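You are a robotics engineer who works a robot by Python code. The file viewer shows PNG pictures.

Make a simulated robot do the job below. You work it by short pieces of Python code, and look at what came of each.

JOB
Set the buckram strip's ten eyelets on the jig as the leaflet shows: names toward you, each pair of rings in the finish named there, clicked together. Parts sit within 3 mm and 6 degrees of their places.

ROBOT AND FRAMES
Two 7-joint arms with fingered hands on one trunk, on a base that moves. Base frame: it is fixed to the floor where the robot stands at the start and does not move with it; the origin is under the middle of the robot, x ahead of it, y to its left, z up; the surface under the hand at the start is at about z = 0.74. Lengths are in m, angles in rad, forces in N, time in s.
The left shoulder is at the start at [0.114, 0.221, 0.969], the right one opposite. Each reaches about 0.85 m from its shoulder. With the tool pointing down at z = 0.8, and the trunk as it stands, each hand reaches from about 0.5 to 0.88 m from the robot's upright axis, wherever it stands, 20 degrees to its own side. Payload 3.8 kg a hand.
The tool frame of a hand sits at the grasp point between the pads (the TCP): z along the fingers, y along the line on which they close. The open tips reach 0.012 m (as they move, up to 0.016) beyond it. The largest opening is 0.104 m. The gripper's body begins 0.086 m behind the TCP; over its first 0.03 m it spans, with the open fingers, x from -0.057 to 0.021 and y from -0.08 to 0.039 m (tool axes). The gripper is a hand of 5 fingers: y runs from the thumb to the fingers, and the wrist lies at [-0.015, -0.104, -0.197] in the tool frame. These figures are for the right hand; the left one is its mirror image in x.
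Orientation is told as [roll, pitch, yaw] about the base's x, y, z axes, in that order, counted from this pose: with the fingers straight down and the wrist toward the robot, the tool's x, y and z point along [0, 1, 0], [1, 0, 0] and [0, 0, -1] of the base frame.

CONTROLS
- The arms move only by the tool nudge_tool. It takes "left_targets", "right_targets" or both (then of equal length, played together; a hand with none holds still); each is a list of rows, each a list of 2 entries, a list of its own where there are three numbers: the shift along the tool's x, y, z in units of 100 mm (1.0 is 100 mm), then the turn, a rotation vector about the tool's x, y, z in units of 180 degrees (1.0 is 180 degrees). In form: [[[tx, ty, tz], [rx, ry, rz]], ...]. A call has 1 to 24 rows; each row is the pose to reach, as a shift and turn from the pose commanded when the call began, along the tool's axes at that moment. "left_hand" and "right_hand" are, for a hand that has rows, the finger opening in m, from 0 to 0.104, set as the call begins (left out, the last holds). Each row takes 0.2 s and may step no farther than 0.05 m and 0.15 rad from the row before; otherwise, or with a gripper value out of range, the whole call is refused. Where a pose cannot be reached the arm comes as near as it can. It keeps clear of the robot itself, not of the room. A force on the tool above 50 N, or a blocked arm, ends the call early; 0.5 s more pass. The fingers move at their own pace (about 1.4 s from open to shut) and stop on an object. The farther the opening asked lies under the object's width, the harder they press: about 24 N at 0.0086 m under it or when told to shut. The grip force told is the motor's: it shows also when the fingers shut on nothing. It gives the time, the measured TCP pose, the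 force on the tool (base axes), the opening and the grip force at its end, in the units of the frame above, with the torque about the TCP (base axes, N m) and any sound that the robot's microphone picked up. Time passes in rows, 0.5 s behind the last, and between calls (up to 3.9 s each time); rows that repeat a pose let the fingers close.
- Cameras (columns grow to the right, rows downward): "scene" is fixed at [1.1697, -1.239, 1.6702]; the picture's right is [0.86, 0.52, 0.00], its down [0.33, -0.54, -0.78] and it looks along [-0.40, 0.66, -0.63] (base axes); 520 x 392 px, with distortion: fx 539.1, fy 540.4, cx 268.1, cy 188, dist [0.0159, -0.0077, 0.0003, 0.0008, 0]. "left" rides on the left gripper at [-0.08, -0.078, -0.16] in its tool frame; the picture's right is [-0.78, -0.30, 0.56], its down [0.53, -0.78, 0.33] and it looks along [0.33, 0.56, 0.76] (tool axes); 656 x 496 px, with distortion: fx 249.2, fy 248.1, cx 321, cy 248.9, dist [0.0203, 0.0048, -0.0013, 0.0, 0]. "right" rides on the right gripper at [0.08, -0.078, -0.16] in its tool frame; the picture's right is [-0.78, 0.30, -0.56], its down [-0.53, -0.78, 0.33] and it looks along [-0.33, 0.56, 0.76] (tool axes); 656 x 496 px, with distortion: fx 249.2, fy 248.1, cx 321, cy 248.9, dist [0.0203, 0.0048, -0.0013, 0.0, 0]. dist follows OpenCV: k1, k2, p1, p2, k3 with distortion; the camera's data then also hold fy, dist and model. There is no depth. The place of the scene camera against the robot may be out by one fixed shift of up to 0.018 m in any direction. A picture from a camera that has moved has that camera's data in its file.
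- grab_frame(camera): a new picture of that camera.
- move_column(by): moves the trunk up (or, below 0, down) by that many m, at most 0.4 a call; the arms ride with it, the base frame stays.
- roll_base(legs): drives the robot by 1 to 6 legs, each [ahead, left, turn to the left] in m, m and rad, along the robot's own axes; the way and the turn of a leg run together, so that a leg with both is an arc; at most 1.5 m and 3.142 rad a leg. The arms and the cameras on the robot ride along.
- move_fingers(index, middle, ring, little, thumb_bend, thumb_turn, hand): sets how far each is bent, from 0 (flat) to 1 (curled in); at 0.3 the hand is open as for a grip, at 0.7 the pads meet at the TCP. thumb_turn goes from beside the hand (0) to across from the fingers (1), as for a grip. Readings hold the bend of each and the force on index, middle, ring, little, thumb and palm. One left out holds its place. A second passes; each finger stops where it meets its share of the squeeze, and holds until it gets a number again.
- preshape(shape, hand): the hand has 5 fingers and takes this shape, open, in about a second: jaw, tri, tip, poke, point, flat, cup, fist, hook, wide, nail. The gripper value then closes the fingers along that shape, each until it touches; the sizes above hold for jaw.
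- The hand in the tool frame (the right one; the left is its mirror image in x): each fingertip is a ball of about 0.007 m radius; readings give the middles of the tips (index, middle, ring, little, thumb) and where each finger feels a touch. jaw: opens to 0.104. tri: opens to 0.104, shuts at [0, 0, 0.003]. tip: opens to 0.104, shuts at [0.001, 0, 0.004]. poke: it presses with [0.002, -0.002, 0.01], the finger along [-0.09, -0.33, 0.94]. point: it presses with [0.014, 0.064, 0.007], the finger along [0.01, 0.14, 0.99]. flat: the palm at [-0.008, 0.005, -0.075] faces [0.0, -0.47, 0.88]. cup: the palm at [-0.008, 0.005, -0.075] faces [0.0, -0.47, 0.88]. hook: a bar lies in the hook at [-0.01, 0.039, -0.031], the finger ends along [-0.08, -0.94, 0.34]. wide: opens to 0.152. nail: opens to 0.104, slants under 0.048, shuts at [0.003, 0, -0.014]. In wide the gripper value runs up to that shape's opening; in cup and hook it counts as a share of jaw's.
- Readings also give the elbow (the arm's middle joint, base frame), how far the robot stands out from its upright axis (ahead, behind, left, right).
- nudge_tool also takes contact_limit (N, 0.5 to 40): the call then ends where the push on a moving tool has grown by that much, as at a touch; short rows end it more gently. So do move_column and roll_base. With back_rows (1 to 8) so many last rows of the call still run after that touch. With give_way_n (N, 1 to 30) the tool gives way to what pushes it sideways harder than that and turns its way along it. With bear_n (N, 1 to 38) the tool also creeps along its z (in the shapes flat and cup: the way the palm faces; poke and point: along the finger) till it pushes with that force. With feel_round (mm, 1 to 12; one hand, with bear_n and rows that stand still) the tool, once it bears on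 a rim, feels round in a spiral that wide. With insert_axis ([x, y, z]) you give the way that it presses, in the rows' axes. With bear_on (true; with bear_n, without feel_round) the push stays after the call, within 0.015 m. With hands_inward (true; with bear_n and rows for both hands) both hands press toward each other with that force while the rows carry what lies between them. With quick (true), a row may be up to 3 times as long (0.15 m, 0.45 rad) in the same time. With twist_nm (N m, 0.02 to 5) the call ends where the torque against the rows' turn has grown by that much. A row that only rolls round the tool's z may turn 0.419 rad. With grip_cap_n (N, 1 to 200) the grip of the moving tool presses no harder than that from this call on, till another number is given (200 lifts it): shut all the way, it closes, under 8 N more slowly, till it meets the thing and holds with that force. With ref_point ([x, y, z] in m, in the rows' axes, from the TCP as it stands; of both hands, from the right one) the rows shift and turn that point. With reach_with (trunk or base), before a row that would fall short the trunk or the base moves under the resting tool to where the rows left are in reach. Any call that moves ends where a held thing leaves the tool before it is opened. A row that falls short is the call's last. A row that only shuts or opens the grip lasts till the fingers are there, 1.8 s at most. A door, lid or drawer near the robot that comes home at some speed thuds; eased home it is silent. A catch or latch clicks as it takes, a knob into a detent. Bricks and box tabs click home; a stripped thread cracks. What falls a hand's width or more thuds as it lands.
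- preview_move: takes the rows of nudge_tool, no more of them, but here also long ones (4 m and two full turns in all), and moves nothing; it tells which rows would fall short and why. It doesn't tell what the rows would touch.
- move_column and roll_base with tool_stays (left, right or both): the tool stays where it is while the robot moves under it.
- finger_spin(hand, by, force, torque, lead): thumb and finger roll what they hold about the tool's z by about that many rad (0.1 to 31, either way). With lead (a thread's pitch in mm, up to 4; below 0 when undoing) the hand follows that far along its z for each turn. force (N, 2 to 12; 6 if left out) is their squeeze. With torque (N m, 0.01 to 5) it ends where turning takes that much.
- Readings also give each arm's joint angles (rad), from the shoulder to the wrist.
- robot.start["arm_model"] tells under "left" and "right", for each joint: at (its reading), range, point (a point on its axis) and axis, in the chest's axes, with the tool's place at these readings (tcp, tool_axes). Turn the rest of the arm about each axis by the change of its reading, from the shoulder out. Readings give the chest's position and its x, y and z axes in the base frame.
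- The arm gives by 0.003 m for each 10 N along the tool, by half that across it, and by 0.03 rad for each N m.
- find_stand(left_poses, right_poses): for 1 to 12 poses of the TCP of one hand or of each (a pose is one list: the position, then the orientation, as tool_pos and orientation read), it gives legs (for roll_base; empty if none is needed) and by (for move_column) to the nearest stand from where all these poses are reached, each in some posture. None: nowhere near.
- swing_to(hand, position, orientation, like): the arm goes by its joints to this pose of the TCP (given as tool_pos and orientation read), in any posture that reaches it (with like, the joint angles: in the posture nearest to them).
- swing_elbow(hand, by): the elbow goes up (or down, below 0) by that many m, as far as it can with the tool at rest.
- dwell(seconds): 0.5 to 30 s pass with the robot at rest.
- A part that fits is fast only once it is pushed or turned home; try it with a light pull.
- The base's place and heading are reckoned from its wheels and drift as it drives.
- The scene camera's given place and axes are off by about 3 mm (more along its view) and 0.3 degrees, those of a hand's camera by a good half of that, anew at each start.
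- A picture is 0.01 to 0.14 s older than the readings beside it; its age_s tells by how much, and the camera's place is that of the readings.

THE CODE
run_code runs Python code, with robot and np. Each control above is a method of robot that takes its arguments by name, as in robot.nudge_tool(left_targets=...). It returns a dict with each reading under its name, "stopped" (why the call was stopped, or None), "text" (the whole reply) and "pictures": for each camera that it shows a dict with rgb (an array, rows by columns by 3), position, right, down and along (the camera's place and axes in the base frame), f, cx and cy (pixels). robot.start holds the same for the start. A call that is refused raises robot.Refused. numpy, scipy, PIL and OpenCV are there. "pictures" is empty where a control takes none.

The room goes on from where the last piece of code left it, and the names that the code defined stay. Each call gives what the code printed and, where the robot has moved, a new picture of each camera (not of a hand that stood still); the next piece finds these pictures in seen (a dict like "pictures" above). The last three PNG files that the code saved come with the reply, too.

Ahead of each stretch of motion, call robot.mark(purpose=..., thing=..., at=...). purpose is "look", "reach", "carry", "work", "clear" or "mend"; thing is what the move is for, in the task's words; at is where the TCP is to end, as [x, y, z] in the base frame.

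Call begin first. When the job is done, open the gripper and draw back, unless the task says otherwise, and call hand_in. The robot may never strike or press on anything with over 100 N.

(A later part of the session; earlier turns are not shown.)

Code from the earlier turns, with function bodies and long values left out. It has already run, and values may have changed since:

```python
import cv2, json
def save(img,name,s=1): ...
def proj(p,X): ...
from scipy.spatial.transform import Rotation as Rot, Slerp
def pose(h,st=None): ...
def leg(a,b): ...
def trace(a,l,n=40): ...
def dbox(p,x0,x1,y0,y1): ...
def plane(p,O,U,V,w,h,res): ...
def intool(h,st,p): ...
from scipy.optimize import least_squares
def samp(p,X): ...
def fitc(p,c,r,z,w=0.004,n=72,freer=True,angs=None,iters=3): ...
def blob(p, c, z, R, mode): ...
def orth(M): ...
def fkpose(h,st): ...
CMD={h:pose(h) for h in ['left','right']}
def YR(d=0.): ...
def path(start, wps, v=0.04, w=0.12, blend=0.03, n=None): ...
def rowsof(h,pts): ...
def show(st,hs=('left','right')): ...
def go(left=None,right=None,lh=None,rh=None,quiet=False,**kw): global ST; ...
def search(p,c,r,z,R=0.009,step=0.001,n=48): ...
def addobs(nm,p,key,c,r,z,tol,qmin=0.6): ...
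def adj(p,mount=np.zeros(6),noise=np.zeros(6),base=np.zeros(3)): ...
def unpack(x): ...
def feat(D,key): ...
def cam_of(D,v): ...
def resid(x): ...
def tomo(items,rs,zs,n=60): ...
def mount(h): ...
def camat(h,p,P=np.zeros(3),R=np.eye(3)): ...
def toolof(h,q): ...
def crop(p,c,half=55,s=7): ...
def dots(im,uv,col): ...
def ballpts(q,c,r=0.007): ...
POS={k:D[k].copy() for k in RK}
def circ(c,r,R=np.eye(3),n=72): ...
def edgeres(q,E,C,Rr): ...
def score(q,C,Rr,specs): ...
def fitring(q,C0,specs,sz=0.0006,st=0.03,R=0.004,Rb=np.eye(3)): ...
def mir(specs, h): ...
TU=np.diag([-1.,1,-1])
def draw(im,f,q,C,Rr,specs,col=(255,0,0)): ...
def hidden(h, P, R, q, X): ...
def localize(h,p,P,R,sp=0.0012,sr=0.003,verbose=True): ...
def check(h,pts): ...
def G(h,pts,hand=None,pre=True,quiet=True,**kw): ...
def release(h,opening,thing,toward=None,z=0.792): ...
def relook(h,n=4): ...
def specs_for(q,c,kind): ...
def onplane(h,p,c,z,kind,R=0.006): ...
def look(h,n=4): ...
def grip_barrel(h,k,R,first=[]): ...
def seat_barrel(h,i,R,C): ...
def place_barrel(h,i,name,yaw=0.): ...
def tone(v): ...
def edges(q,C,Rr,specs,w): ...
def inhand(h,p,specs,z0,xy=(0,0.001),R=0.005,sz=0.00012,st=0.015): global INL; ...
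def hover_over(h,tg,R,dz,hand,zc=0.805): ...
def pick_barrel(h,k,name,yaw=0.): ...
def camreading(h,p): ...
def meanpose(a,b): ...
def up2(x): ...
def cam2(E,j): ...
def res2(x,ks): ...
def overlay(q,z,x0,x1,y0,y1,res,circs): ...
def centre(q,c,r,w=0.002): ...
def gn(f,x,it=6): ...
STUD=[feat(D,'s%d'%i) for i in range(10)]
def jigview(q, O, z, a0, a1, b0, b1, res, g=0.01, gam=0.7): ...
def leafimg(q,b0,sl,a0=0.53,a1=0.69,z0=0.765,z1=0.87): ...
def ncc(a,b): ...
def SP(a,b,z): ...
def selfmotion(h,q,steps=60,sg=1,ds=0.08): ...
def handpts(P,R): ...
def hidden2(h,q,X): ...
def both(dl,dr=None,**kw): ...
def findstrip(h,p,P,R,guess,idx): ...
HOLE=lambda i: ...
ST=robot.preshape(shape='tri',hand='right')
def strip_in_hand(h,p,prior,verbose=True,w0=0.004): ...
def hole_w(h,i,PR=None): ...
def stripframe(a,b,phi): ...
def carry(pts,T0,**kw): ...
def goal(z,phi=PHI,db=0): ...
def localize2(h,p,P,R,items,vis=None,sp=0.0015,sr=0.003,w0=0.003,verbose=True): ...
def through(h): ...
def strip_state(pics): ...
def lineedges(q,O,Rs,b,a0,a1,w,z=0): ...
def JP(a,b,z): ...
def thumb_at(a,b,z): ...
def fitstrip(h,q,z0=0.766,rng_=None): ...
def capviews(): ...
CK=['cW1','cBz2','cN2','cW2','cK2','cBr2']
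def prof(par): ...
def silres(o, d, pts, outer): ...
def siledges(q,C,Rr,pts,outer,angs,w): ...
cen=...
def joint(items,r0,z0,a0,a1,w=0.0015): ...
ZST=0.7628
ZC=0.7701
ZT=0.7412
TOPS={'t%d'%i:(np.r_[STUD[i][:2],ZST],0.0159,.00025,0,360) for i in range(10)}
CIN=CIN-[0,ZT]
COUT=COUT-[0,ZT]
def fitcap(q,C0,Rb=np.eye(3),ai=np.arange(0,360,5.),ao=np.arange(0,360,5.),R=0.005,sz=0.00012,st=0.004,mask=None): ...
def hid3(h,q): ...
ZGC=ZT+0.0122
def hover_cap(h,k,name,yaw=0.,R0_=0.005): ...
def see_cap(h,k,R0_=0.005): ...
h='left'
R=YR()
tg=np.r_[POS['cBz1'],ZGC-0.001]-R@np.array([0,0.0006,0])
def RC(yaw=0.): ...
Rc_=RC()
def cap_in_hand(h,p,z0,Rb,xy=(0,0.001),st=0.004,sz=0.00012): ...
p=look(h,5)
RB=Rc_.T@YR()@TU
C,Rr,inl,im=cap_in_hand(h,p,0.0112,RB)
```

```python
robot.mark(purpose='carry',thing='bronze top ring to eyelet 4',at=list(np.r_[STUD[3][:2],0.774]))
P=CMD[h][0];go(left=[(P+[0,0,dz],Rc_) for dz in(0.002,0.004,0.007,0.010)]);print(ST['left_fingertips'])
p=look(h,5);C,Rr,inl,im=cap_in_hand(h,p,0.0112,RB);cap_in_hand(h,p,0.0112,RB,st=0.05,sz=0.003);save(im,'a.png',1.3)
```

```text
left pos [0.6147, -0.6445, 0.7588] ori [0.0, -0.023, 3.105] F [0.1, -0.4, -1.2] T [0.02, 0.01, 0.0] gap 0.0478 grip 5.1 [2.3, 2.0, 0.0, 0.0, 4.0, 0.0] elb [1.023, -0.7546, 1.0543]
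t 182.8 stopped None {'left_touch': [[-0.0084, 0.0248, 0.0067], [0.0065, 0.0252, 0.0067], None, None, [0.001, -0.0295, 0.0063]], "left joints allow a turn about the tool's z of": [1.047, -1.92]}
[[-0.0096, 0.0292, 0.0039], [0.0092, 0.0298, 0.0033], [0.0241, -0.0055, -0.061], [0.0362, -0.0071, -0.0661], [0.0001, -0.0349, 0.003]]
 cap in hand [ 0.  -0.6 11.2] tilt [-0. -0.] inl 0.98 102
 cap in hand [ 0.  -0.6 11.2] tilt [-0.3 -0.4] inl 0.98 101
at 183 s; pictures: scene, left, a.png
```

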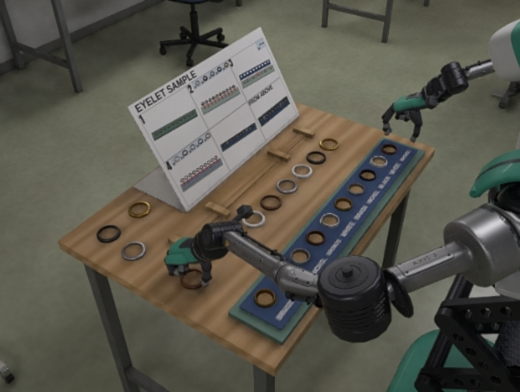

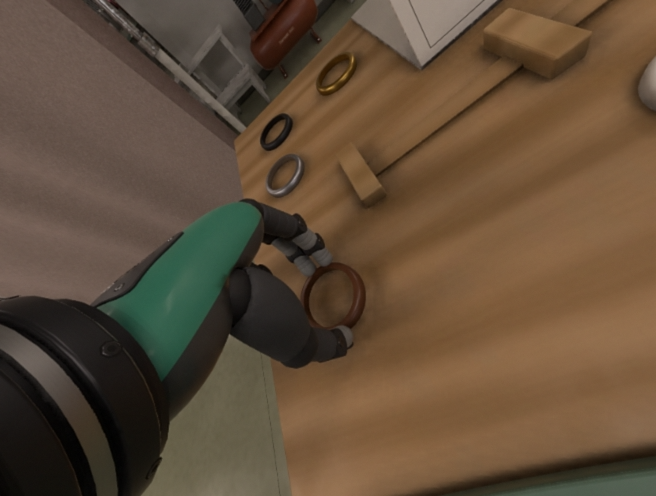

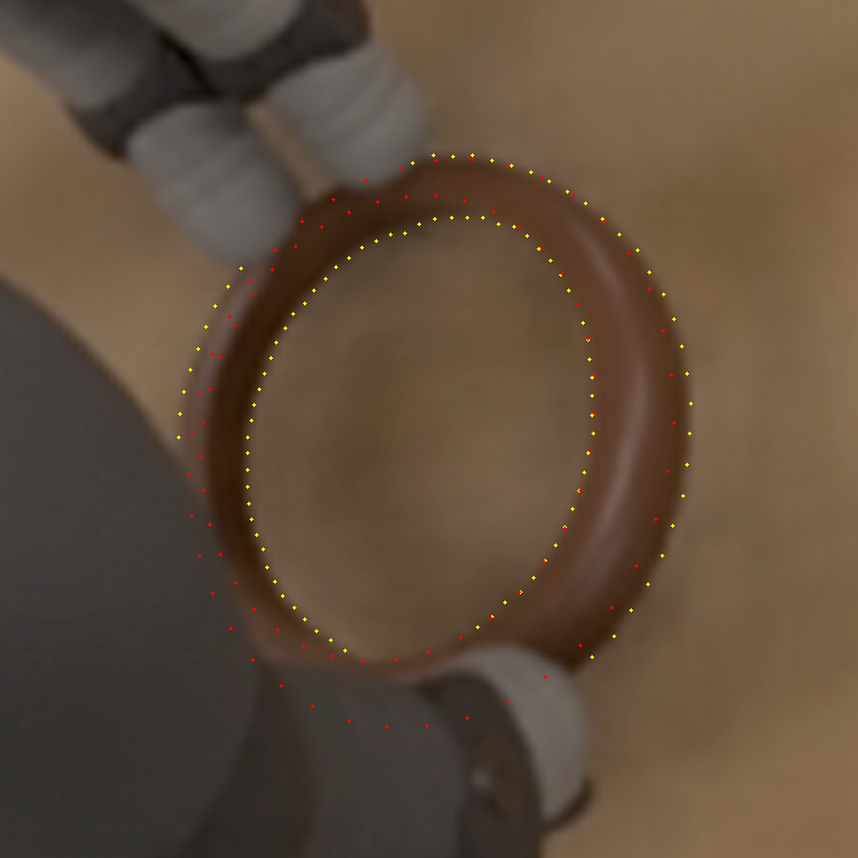

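```python
BOFF={i:np.zeros(2) for i in range(10)}
def carry_cap(h,i,C,R,dz=0.007):
    P,Rp=CMD[h];hv=np.r_[STUD[i][:2]+BOFF[i],ZC+dz]-R@C
    return G(h,path(CMD[h],[(np.r_[P[:2],0.795],Rp),(np.r_[hv[:2],0.801],R),(hv,R)],v=0.03,blend=0.018))
def capmask(q,Cw,Rw,m=0.0012):
    def f(d):
        o=(q['position']-Cw)@Rw;dl=d@Rw
        return (silres(o,dl,CIN,False)>-m)&(silres(o,dl,COUT,True)<m)
    return f
def fitcollar(h,q,i,cm=None):
    c=np.r_[STUD[i][:2]+BOFF[i],ZC];hm=hid3(h,q);b=np.degrees(np.arctan2(*(q['position'][:2]-c[:2])[::-1]))
    for w in(0.0014,0.001,0.0007):
        E=edges(q,c,np.eye(3),[(0.01985,0,0,360,0.00025)],w)
        if len(E)<5:return None,0,0,None
        d=np.array([e[0] for e in E]);m=~hm(q['position']+d*0.2)
        if cm is not None:m&=~cm(d)
        E=[e for e,k in zip(E,m) if k]
        if len(E)<5:return None,0,0,None
        rob=lambda r:np.sign(r)*np.sqrt(2*np.log1p(r*r/2))
        s=least_squares(lambda x:np.r_[rob(edgeres(q,E,np.r_[x,ZC],np.eye(3)))*0.5,(x-STUD[i][:2]-BOFF[i])/0.001],c[:2],x_scale=.001);c[:2]=s.x
    return c,np.mean(np.abs(edgeres(q,E,c,np.eye(3)))<1.5),len(E),d[m]
def aim(h,i,z0,RB,xy=(0,0)):
    p=look(h,8);C,Rr,inl,im0=cap_in_hand(h,p,z0,RB,xy,st=0.01)
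    def vis(PR,q,d,k):return ~capmask(q,PR[0]+PR[1]@C,PR[1]@Rr)(d)
    PR=localize2(h,p,*meanpose(CMD[h],meanpose(pose(h),camreading(h,p))),TOPS,vis,sp=0.001,sr=0.002);q=camat(h,p,*PR)
    Cw=PR[0]+PR[1]@C;cm=capmask(q,Cw,PR[1]@Rr);im,f=crop(q,proj(q,Cw),55,7)
    for j in range(10):
        uv=proj(q,circ(np.r_[STUD[j][:2],ZC],0.02,n=8))
        if j!=i and j not in DONE and np.linalg.norm(STUD[j]-q['position'])<0.3 and (uv>0).all() and (uv<[656,496]).all() and not hid3(h,q)(circ(np.r_[STUD[j][:2],ZC],0.02,n=8)).any():
            c,inl2,n,_=fitcollar(h,q,j)
            if c is not None and inl2>0.75 and n>50:BOFF[j]=c[:2]-STUD[j][:2];print('  collar',j+1,(BOFF[j]*1e3).round(1),'%.2f'%inl2,n)
    c,inl2,n,d=fitcollar(h,q,i,cm);print(' collar',i+1,None if c is None else((c[:2]-STUD[i][:2])*1e3).round(1),'before',(BOFF[i]*1e3).round(1),'inl %.2f'%inl2,n)
    if c is not None and inl2>0.7 and n>=20:BOFF[i]=c[:2]-STUD[i][:2];dots(im,f(proj(q,q['position']+d*0.2)),(255,255,0))
    c=np.r_[STUD[i][:2]+BOFF[i],ZC];dots(im,f(proj(q,circ(c,0.01985,n=40))),(0,255,0));dots(im,f(proj(q,circ(Cw+[0,0,CIN[0,1]],CIN[0,0],n=40))),(255,0,0))
    print(' cap - collar',((Cw-c)*1e3).round(1),'cap tilt',np.degrees((PR[1]@Rr)[:2,2]).round(1));return PR,C,c,inl,im
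DONE=set()
carry_cap(h,3,C,Rc_);show(ST,[h])
PR,C,c,inl,im=aim(h,3,0.0112,RB);save(im,'a.png',1.3)
```

```text
left pos [0.7926, -0.4037, 0.7882] ori [0.0, -0.023, 3.105] F [-0.3, -0.1, -0.4] T [0.0, 0.02, -0.03] gap 0.0472 grip 4.6 [1.9, 2.2, 0.0, 0.1, 4.0, 0.1] elb [1.0055, -0.7327, 1.0364]
t 186.6 stopped None {'left_touch': [[-0.0083, 0.0239, 0.0058], [0.0072, 0.0254, 0.0055], None, None, [0.0006, -0.0291, 0.0057]], "left joints allow a turn about the tool's z of": [4.014, -1.745]}
 cap in hand [ 0.2 -0.7 11.2] tilt [-0.3 -0. ] inl 0.77 96
 loc left [ 0.   0.2 -0.8  0.5  0.  -0.5] [('t1', 33), ('t4', 88), ('t5', 90)] inl 0.95
  collar 5 [ 0.3 -0.6] 1.00 90
  collar 6 [-0.6  0. ] 0.95 84
 collar 4 [-0.6  0.7] before [0. 0.] inl 0.79 33
 cap - collar [ 0.1 -1.   6.1] cap tilt [ 0.  -0.3]
at 187 s; pictures: scene, left, a.png
```

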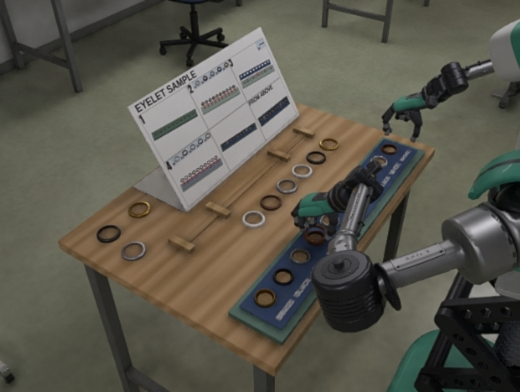

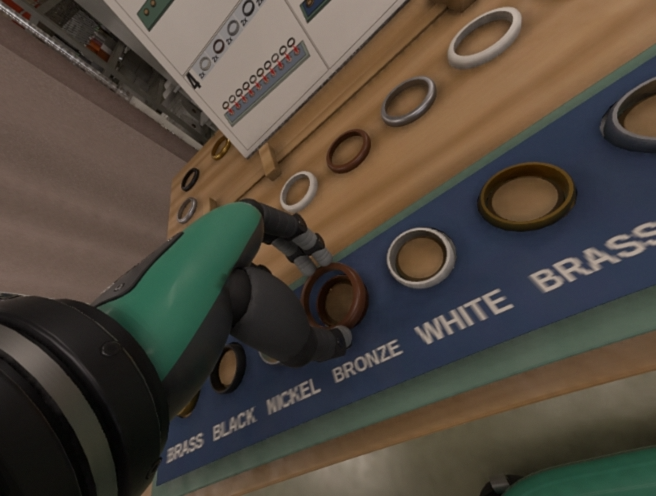

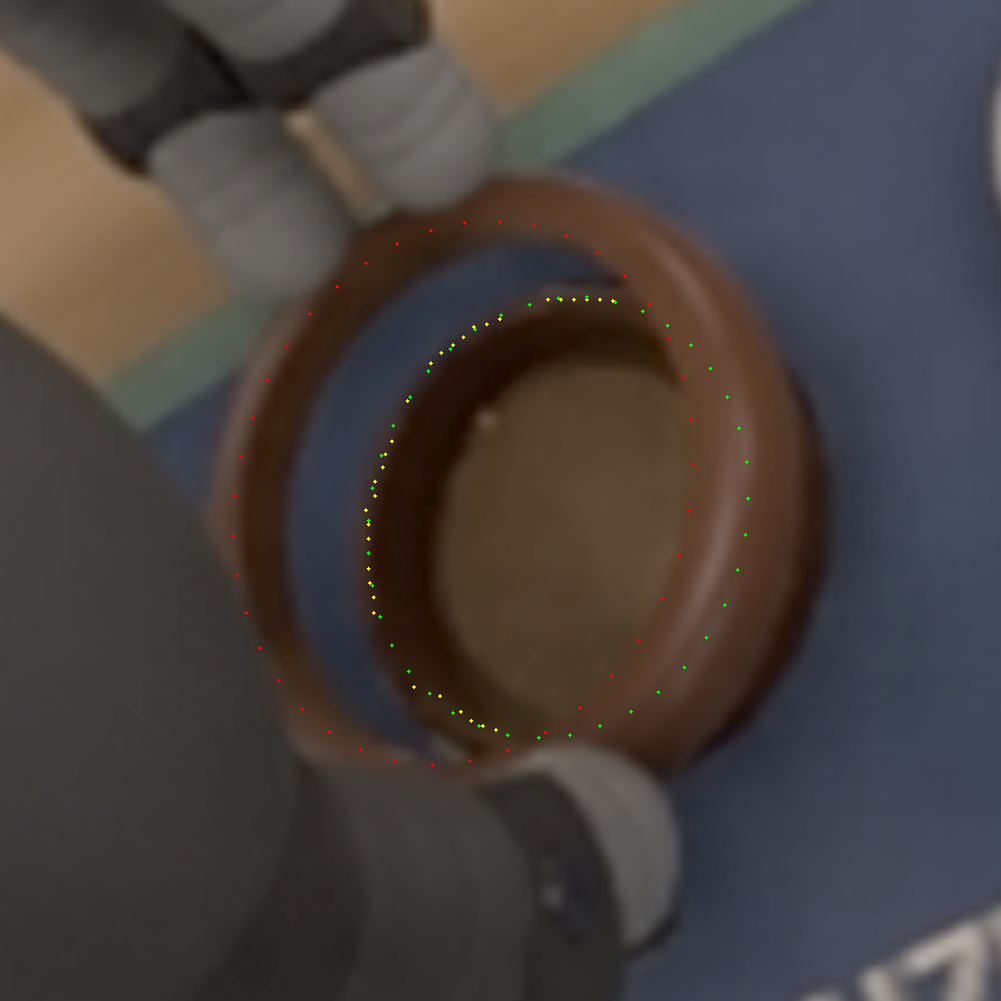

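```python
CMD[h]=PR;Rk=PR[1];base=np.r_[c[:2],0]-Rk@C
st=G(h,[(base+[0,0,z],Rk) for z in(0.773,0.7712,0.7697,0.7682,0.7667,0.7652,0.7637,0.7622)],contact_limit=4,quiet=False)
p=look(h,6);PR2=localize2(h,p,*meanpose(pose(h),camreading(h,p)),TOPS,sp=0.001,sr=0.003);C2,Rr,inl,im=cap_in_hand(h,p,0.0112,RB,st=0.03);print(PR2[0]+PR2[1]@C2,c);save(im,'a.png',1.3)
```

```text
left pos [0.7928, -0.4024, 0.7774] ori [0.0, -0.02, 3.104] F [-0.9, 0.8, 1.5] T [0.01, -0.1, 0.0] gap 0.0399 grip 8.4 [2.2, 3.5, 0.0, 0.0, 5.2, 0.1] elb [1.0042, -0.7294, 1.0301]
t 189.0 stopped stopped in row 8 (left hand): the force on the tool changed by as much as was asked; the commanded pose now lies on the row's line, as far along as the tool got {'left_touch': [[-0.0071, 0.0219, 0.0089], [0.005, 0.0261, 0.0118], None, None, [0.0005, -0.029, 0.0086]], "left joints allow a turn about the tool's z of": [4.014, -1.745], 'heard': 'snap', 'stopped in row 8 (left hand)': "the force on the tool changed by as much as was asked; the commanded pose now lies on the row's line, as far along as the tool got"}
  ! {'heard': 'snap'}
 loc left [-0.   0.  -0.8  0.7  0.  -0. ] [('t1', 21), ('t4', 76), ('t5', 90)] inl 0.99
 cap in hand [-0.2 -2.1 11.2] tilt [ 1.3 -1.4] inl 0.91 77
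[ 0.79482077 -0.40192201  0.76554549] [ 0.79362974 -0.40271125  0.7701    ]
at 189 s; pictures: scene, left, a.png
```

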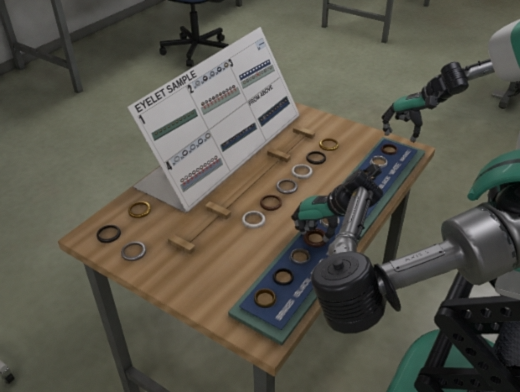

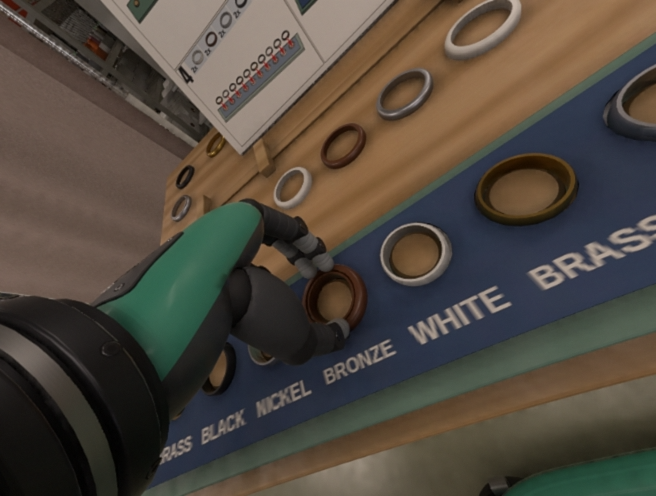

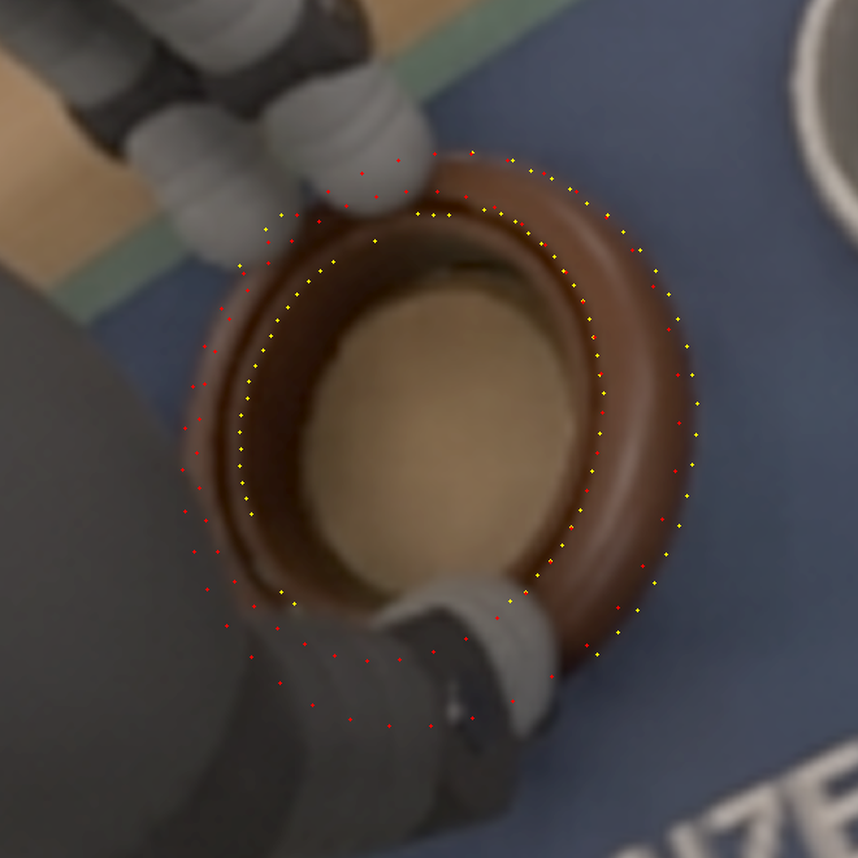

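```python
print(ST['text'][-600:])
CMD[h]=PR2;DONE.add(3)
release(h,0.066,'bronze top ring',z=0.80)
def check_cap(h,i,p=None):
    p=p or look(h,8);PR=localize2(h,p,*meanpose(CMD[h],meanpose(pose(h),camreading(h,p))),TOPS,sp=0.001,sr=0.002);CMD[h]=PR;q=camat(h,p,*PR)
    c,inl,n,_=fitcollar(h,q,i);b=np.degrees(np.arctan2(*(q['position'][:2]-c[:2])[::-1]))
    C,Rr,inl2,n2,im=fitcap(q,np.r_[c[:2],0.762],ai=np.arange(b-60,b+60,5.),mask=hid3(h,q),R=0.003,st=0.01)
    v=(q['position']-C)[:2]/(q['position']-C)[2];e=(C-c)[:2];dz=-(e@v)/(v@v)
    print(' eyelet',i+1,'collar off',((c[:2]-STUD[i][:2])*1e3).round(1),'%.2f'%inl,n,'| cap off collar',(e*1e3).round(1),'=> above seat %.1f'%(dz*1e3),'tilt',np.degrees(Rr[:2,2]).round(1),'%.2f'%inl2,n2)
    return crop(q,proj(q,c),50,6)[0],im
a,b=check_cap(h,3);save(a,'a.png',1.5);save(b,'b.png',1.2)
```

```text
angles: [1.045, 1.674, -1.216, 2.299, 0.838, -0.822, 0.974]
right_elbow: [1.2035, 0.204, 1.1246]
left joints allow a turn about the tool's z of: [4.014, -1.745]
trunk travel left (down, up): [-0.196, 0.261]
robot x, y, heading: [1.2633, -0.3112, 3.136]
stands out: [0.534, 0.366, 0.482, 0.582]
chest position: [1.243, -0.3084, 1.1213]
chest axes: [[-0.9841, 0.0076, -0.1774], [-0.0077, -1.0, 0.0001], [-0.1774, 0.0015, 0.9841]]
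heard: snap
stopped in row 8 (left hand): the force on the tool changed by as much as was asked; the commanded pose now lies on the row's line, as far along as the tool got
 loc left [ 0.2 -1.  -0.8 -0.1 -0.1  0.6] [('t1', 57), ('t4', 77), ('t5', 90)] inl 0.97
 eyelet 4 collar off [-0.7  0.8] 0.92 76 | cap off collar [0.2 0.1] => above seat -0.4 tilt [-0.2 -0.1] 0.96 81
at 191 s; pictures: scene, left, a.png, b.png
```

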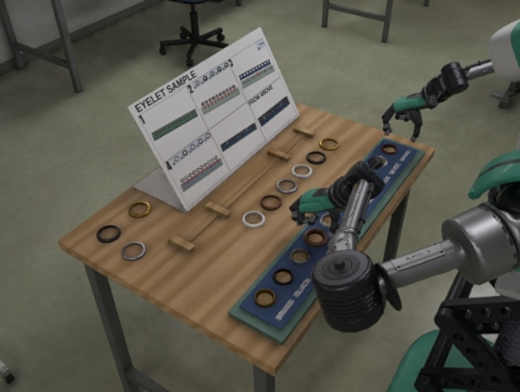

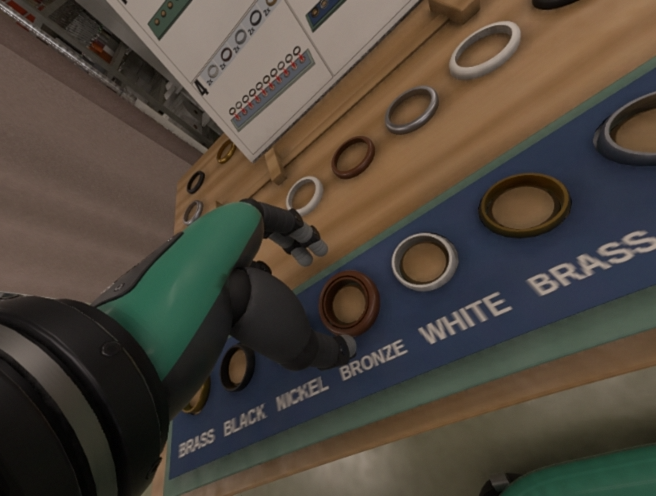

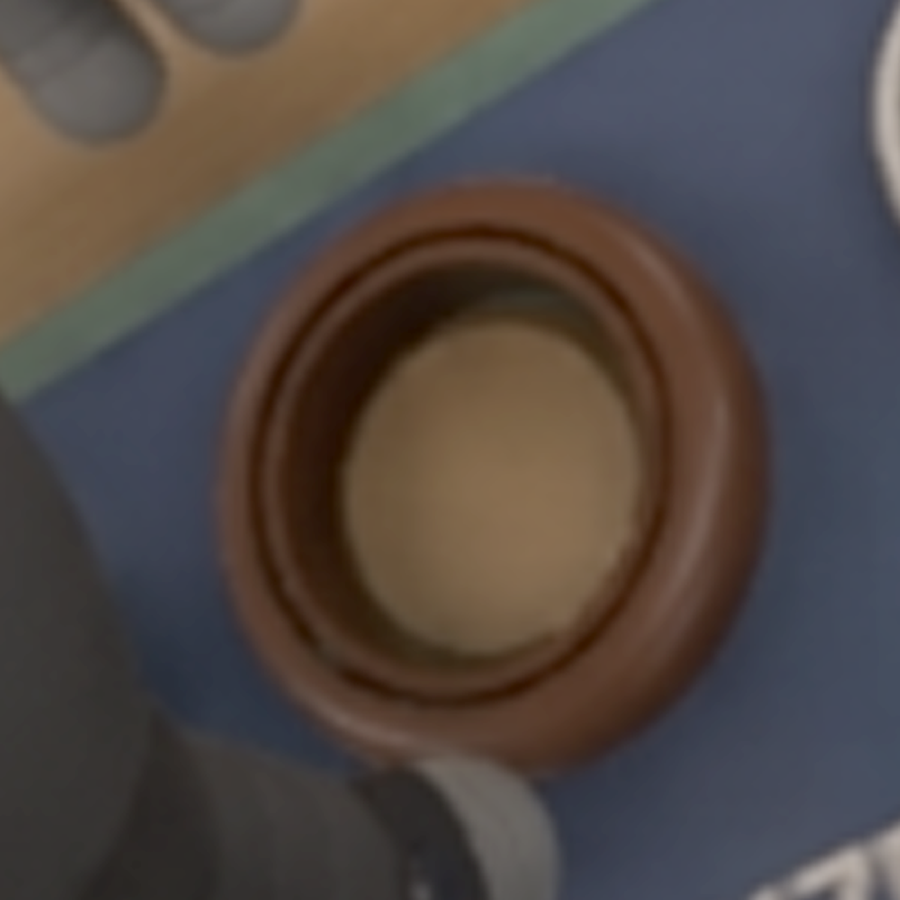

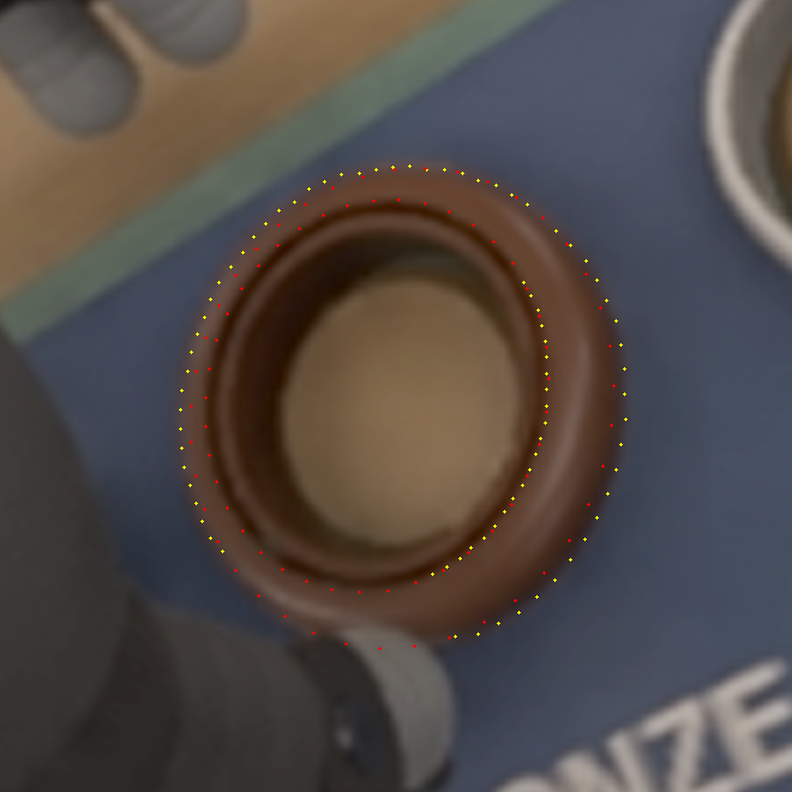

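```python
BOFF[3]=np.array([-0.0007,0.0008]);R=RC();tg=np.r_[STUD[3][:2]+BOFF[3],0.7622+0.0105]-R@np.array([0,-0.0003,0])
robot.mark(purpose='work',thing='light pull on eyelet 4',at=list(tg+[0,0,0.004]))
G(h,[(tg+[0,0,dz],R) for dz in(0.016,0.006,0.0015,0)],quiet=False)
G(h,[(tg,R)]*4,0.04,grip_cap_n=8,quiet=False,pre=False)
p0_=look(h,6)
go(left=[(tg+[0,0,dz],R) for dz in(0.002,0.004,0.005,0.005,0.005)])
p1_=look(h,6);ims=[]
for p in(p0_,p1_):
    PR=localize2(h,p,*CMD[h],TOPS,sp=0.003,sr=0.003);print(PR[0]);q=camat(h,p);ims.append(crop(q,proj(q,np.array([0,0,0.011])),60,6)[0])
save(np.hstack(ims),'a.png')
```

```text
left pos [0.7936, -0.4024, 0.7732] ori [0.001, -0.023, 3.104] F [1.3, 0.7, 0.9] T [-0.02, -0.02, -0.03] gap 0.0663 grip 0.1 [0.0, 0.0, 0.1, 0.1, 0.7, 0.2] elb [1.0059, -0.7283, 1.0257]
t 192.2 stopped None {'left_touch': [None, None, None, None, [-0.0031, -0.0475, 0.0113]], "left joints allow a turn about the tool's z of": [4.014, -1.745]}
left pos [0.7937, -0.4023, 0.7735] ori [-0.001, -0.021, 3.105] F [-1.3, -0.4, 1.8] T [-0.01, -0.09, 0.07] gap 0.0512 grip 7.9 [3.1, 4.4, 0.1, 0.0, 8.1, 0.0] elb [1.0059, -0.7283, 1.0257]
t 193.7 stopped None {'left_mean force': [0.21, -0.14, 1.99], 'left_touch': [[-0.013, 0.0331, 0.0115], [0.0031, 0.032, 0.0132], None, None, [0.0003, -0.0308, 0.006]], 'right_mean force': [-0.06, -0.23, 0.11], "left joints allow a turn about the tool's z of": [4.014, -1.745]}
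left pos [0.7929, -0.4021, 0.7726] ori [0.001, -0.021, 3.104] F [0.6, 0.7, -0.3] T [0.02, 0.02, 0.03] gap 0.0507 grip 8.1 [2.9, 4.3, 0.0, 0.1, 6.4, 0.0] elb [1.0059, -0.7283, 1.0257]
t 194.7 stopped stopped in row 3 (left hand): the held thing left the tool; the commanded pose is now the measured one {'left_touch': [[-0.013, 0.0332, 0.0118], [0.0043, 0.0324, 0.0123], None, None, [0.0006, -0.0293, 0.0049]], "left joints allow a turn about the tool's z of": [4.014, -1.745], 'stopped in row 3 (left hand)': 'the held thing left the tool; the commanded pose is now the measured one'}
 loc left [ 1.7 -1.2  0.4 -1.8 -0.1 -3.7] [('t1', 13), ('t4', 45), ('t5', 64)] inl 0.57
[ 0.79490404 -0.40377289  0.77811151]
 loc left [ 0.2  1.  -3.9 -0.8 -0.3 -0.3] [('t1', 11), ('t4', 90), ('t5', 90)] inl 0.96
[ 0.7934181  -0.40158436  0.77377973]
at 199 s; pictures: scene, left, a.png
```

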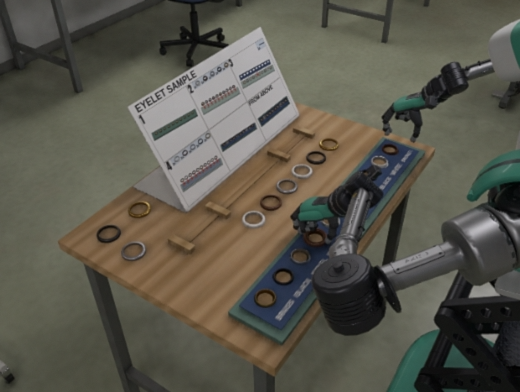

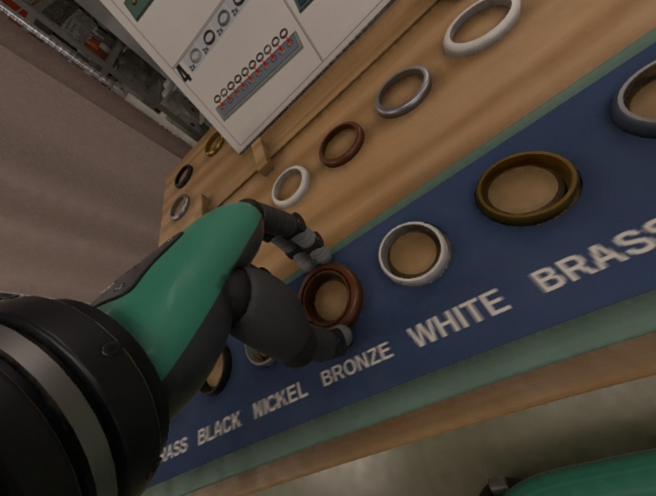

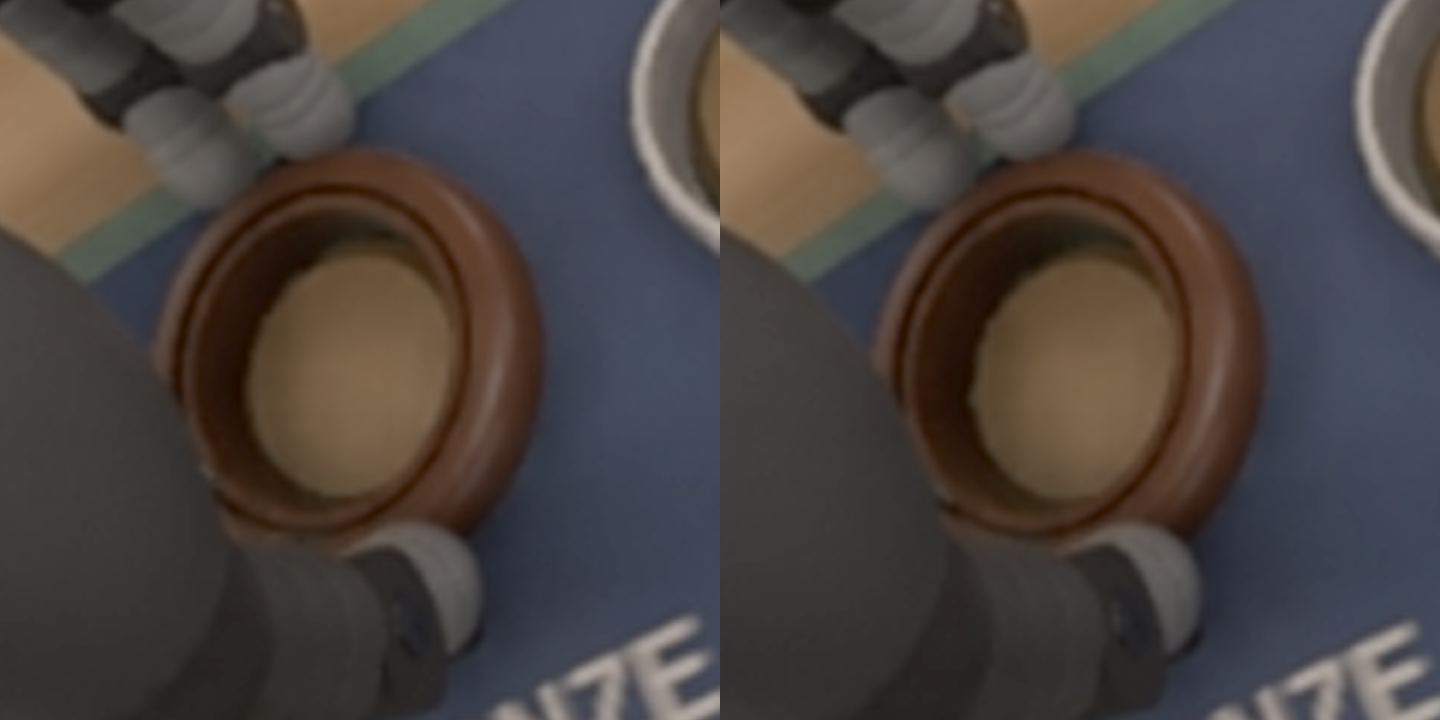

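```python
CMD[h]=localize2(h,p1_,*meanpose(pose(h),camreading(h,p1_)),TOPS,sp=0.001,sr=0.002)
release(h,0.066,'eyelet 4',z=0.80)
p=look(h,8);a,b=check_cap(h,3,p);save(a,'a.png',1.3)
pr_=look('right',6);PRr=localize2('right',pr_,*CMD['right'],TOPS);fitstrip('right',camat('right',pr_,*PRr))
save(p['rgb'][100:400,280:656],'b.png',3.5)
```

```text
loc left [ 0.7  0.4  0.2  0.1 -0.1  0.5] [('t1', 12), ('t4', 90), ('t5', 90)] inl 0.95
 loc left [-0.6  0.  -0.5  0.8  0.   0.1] [('t0', 10), ('t1', 64), ('t4', 90), ('t5', 90)] inl 0.96
 eyelet 4 collar off [-1.   0.1] 0.96 76 | cap off collar [0.1 0.1] => above seat -0.3 tilt [-0.4 -0.2] 0.97 77
 loc right [-0.2  0.1 -0.2  0.5 -0.5  0.5] [('t6', 65), ('t7', 90), ('t8', 69)] inl 0.92
 strip right at a=540 along -0.1 toward 1.5 z 762.1 near edge z 761.3 far edge z 762.5 slope along 2.3 yaw 3.7 fit 0.12
at 202 s; pictures: scene, left, a.png, b.png
```

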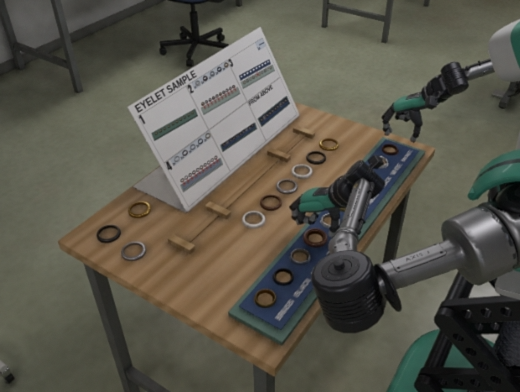

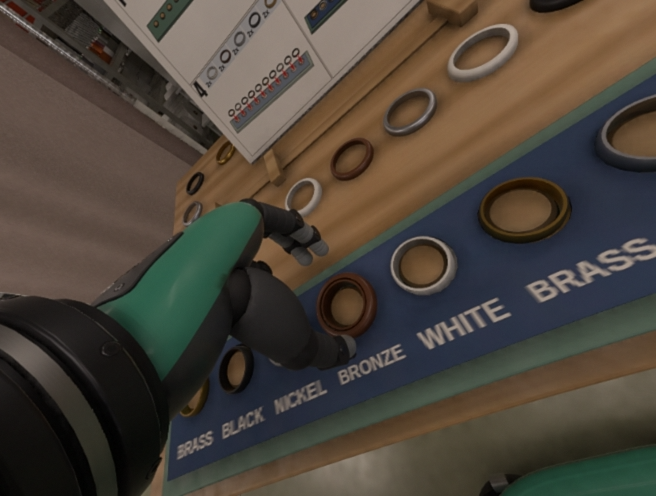

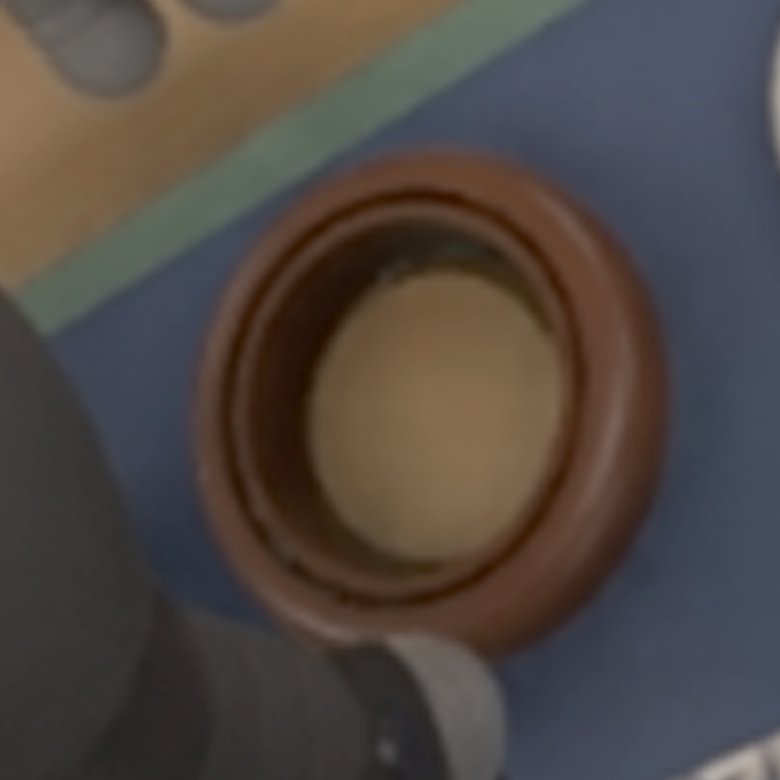

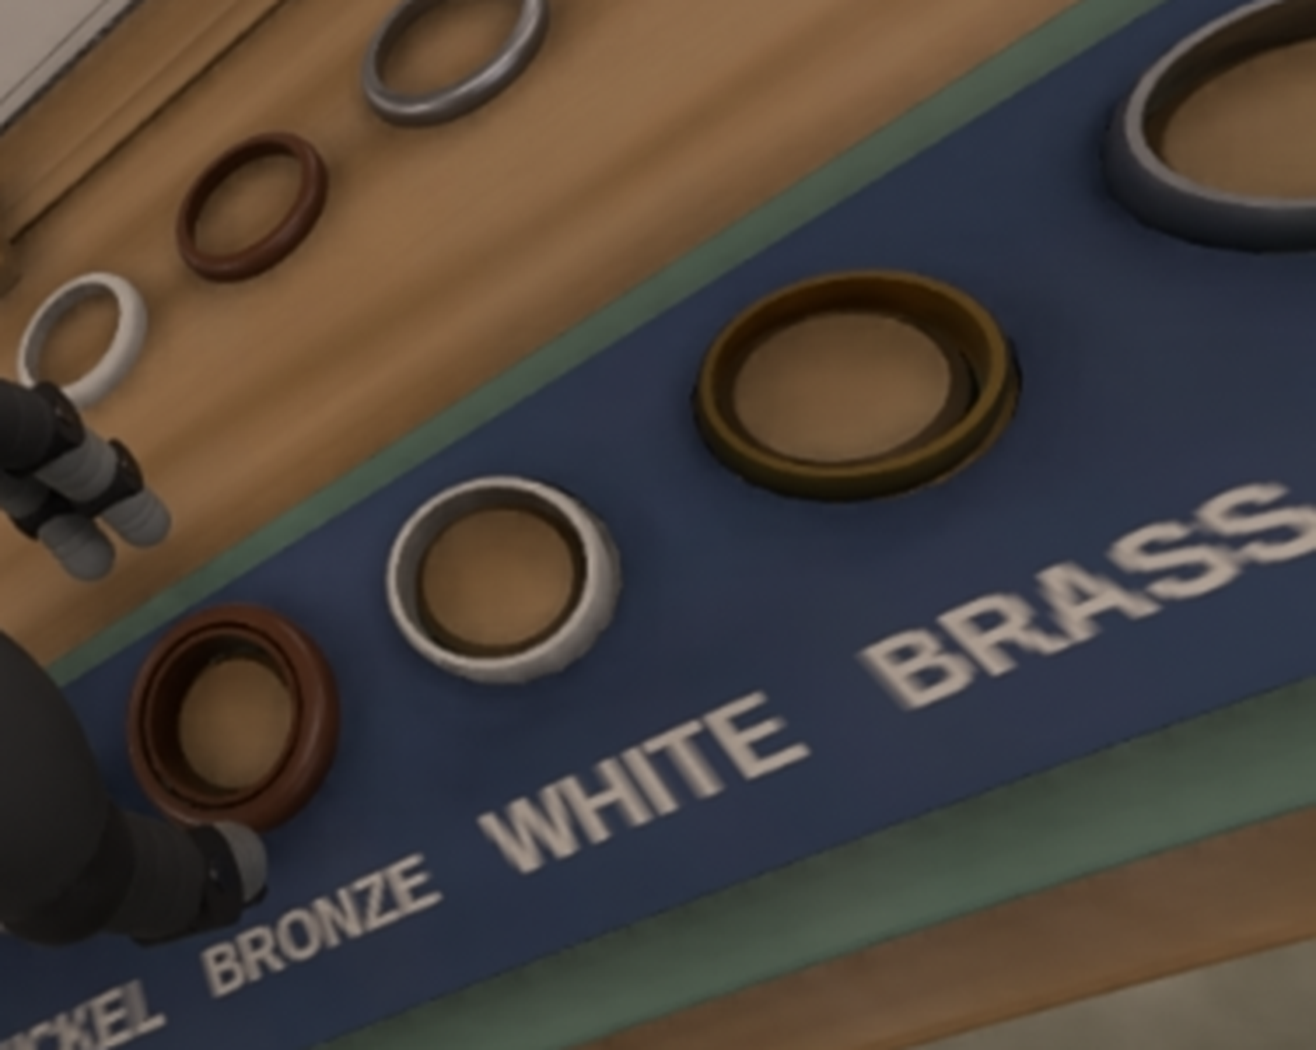

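```python
RB=RC().T@YR()@TU;ZH=0.0112
def grip_cap(h,k,yaw=0.):
    R=RC(yaw);tg=np.r_[POS[k],ZGC-0.0017]-R@np.array([0,0.0002,0])
    st=G(h,[(tg+[0,0,dz],R) for dz in(0.02,0.009,0.003,0.0005,0)]);fz=st[h+'_ft_force'][2]
    print(k,'down',st[h+'_tool_pos'],st[h+'_ft_force'],st[h+'_finger forces'])
    if fz>8:raise RuntimeError('force at grasp')
    low=0.001 if max(st[h+'_finger forces'])<0.6 else 0
    st=G(h,[(tg-[0,0,low],R)]*4,0.04,grip_cap_n=8,pre=False);ff=st[h+'_finger forces']
    print(' shut',st[h+'_finger_gap'],ff,st[h+'_mean force'],st.get(h+'_touch'))
    p=look(h,5);C,Rr,inl,im=cap_in_hand(h,p,ZH,RB)
    if not(0.045<st[h+'_finger_gap']<0.054 and min(ff[0],ff[1],ff[4])>0.8 and inl>0.6):save(im,'a.png');raise RuntimeError('odd grip')
    return C
def bring_cap(h,i,name,C,yaw=0.):
    R=RC(yaw);P,Rp=CMD[h];hv=np.r_[STUD[i][:2]+BOFF[i],ZC+0.007]-R@C
    robot.mark(purpose='carry',thing='%s top ring to eyelet %d'%(name,i+1),at=list(np.r_[hv[:2],0.774]))
    lift=[(P+[0,0,dz],Rp) for dz in(0.002,0.005,0.011)] if P[2]<0.765 else []
    s0=lift[-1] if lift else CMD[h]
    st=G(h,lift+path(s0,[(np.r_[P[:2],0.795],Rp),(np.r_[hv[:2],0.801],R),(hv,R)],v=0.03,blend=0.018))
    print(' carried',st[h+'_finger_gap'],st[h+'_finger forces'])
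def click_cap(h,i,name,C):
    PR,C,c,inl,im=aim(h,i,ZH,RB,C[:2])
    if inl<0.6 or np.linalg.norm((PR[0]+PR[1]@C-c)[:2])>0.005:save(im,'a.png');raise RuntimeError('aim unsure')
    CMD[h]=PR;Rk=PR[1];base=np.r_[c[:2],0]-Rk@C
    robot.mark(purpose='work',thing='click the %s top ring onto eyelet %d'%(name,i+1),at=list(base+[0,0,0.762]))
    st=G(h,[(base+[0,0,z],Rk) for z in(0.773,0.7712,0.7697,0.7682,0.7667,0.7652,0.7637,0.7622)],contact_limit=4)
    if not st['stopped']:show(st,[h])
    p=look(h,4);CMD[h]=localize2(h,p,*meanpose(pose(h),camreading(h,p)),TOPS,sp=0.001,sr=0.003,verbose=False)
    if 'snap' not in str(st.get('heard')):
        q=camat(h,p);save(np.hstack([im,crop(q,proj(q,C),55,7)[0]]),'a.png');raise RuntimeError('no snap')
    DONE.add(i)
def finish_cap(h,i,name):
    release(h,0.066,name+' top ring',z=0.80);return check_cap(h,i)[0]
def do_cap(h,k,i,name,y1=0.,y2=0.):
    hover_cap(h,k,name,y1);C=grip_cap(h,k,y1);bring_cap(h,i,name,C,y2);click_cap(h,i,name,C);return finish_cap(h,i,name)
save(do_cap('left','cW1',4,'white'),'a.png',1.2)
```

```text
cW1 seen [-0.3 -0. ] inl 0.98 116
cW1 down [0.6225, -0.4102, 0.7522] [0.2, -0.1, 2.1] [0.0, 0.0, 0.0, 0.0, 2.1, 0.0]
 shut 0.048 [2.4, 2.4, 0.1, 0.0, 5.7, 0.0] [0.51, -0.17, 2.31] [[-0.0084, 0.0253, 0.0056], [0.0071, 0.0251, 0.0065], None, None, [-0.002, -0.0308, 0.0062]]
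 cap in hand [-1.5  0.1 11.2] tilt [ 0. -0.] inl 0.94 105
 carried 0.0478 [2.3, 1.7, 0.0, 0.1, 3.9, 0.0]
 cap in hand [-2.1 -0.1 11.2] tilt [-0.6  0.2] inl 0.93 109
 loc left [ 0.  -0.7  0.7 -0.4 -0.2  1.7] [('t2', 36), ('t5', 90), ('t6', 81)] inl 0.91
  collar 6 [0.7 0. ] 0.98 90
  collar 7 [0.  0.1] 1.00 90
 collar 5 [ 0.7 -0.5] before [ 0.3 -0.6] inl 1.00 47
 cap - collar [ 0.1 -0.1  7.9] cap tilt [-0.3 -0.5]
left pos [0.7972, -0.3341, 0.7742] ori [0.001, -0.021, 3.112] F [0.5, -1.3, 1.3] T [0.0, -0.03, 0.0] gap 0.0476 grip 5.3 [2.7, 1.8, 0.0, 0.0, 4.5, 0.1] elb [0.9671, -0.6724, 1.012]
t 212.1 stopped stopped in row 8 (left hand): the force on the tool changed by as much as was asked; the commanded pose now lies on the row's line, as far along as the tool got {'left_touch': [[-0.0081, 0.0246, 0.0056], [0.0072, 0.0242, 0.0061], None, None, [-0.001, -0.0292, 0.0053]], "left joints allow a turn about the tool's z of": [4.014, -1.745], 'heard': 'snap', 'stopped in row 8 (left hand)': "the force on the tool changed by as much as was asked; the commanded pose now lies on the row's line, as far along as the tool got"}
  ! {'heard': 'snap'}
 loc left [ 0.2  0.  -0.4 -0.  -0.2  0.4] [('t2', 49), ('t5', 90), ('t6', 79)] inl 0.93
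 eyelet 5 collar off [ 0.5 -0.4] 1.00 90 | cap off collar [0.  0.1] => above seat -0.1 tilt [0.1 0.1] 1.00 83
at 214 s; pictures: scene, left, a.png
```

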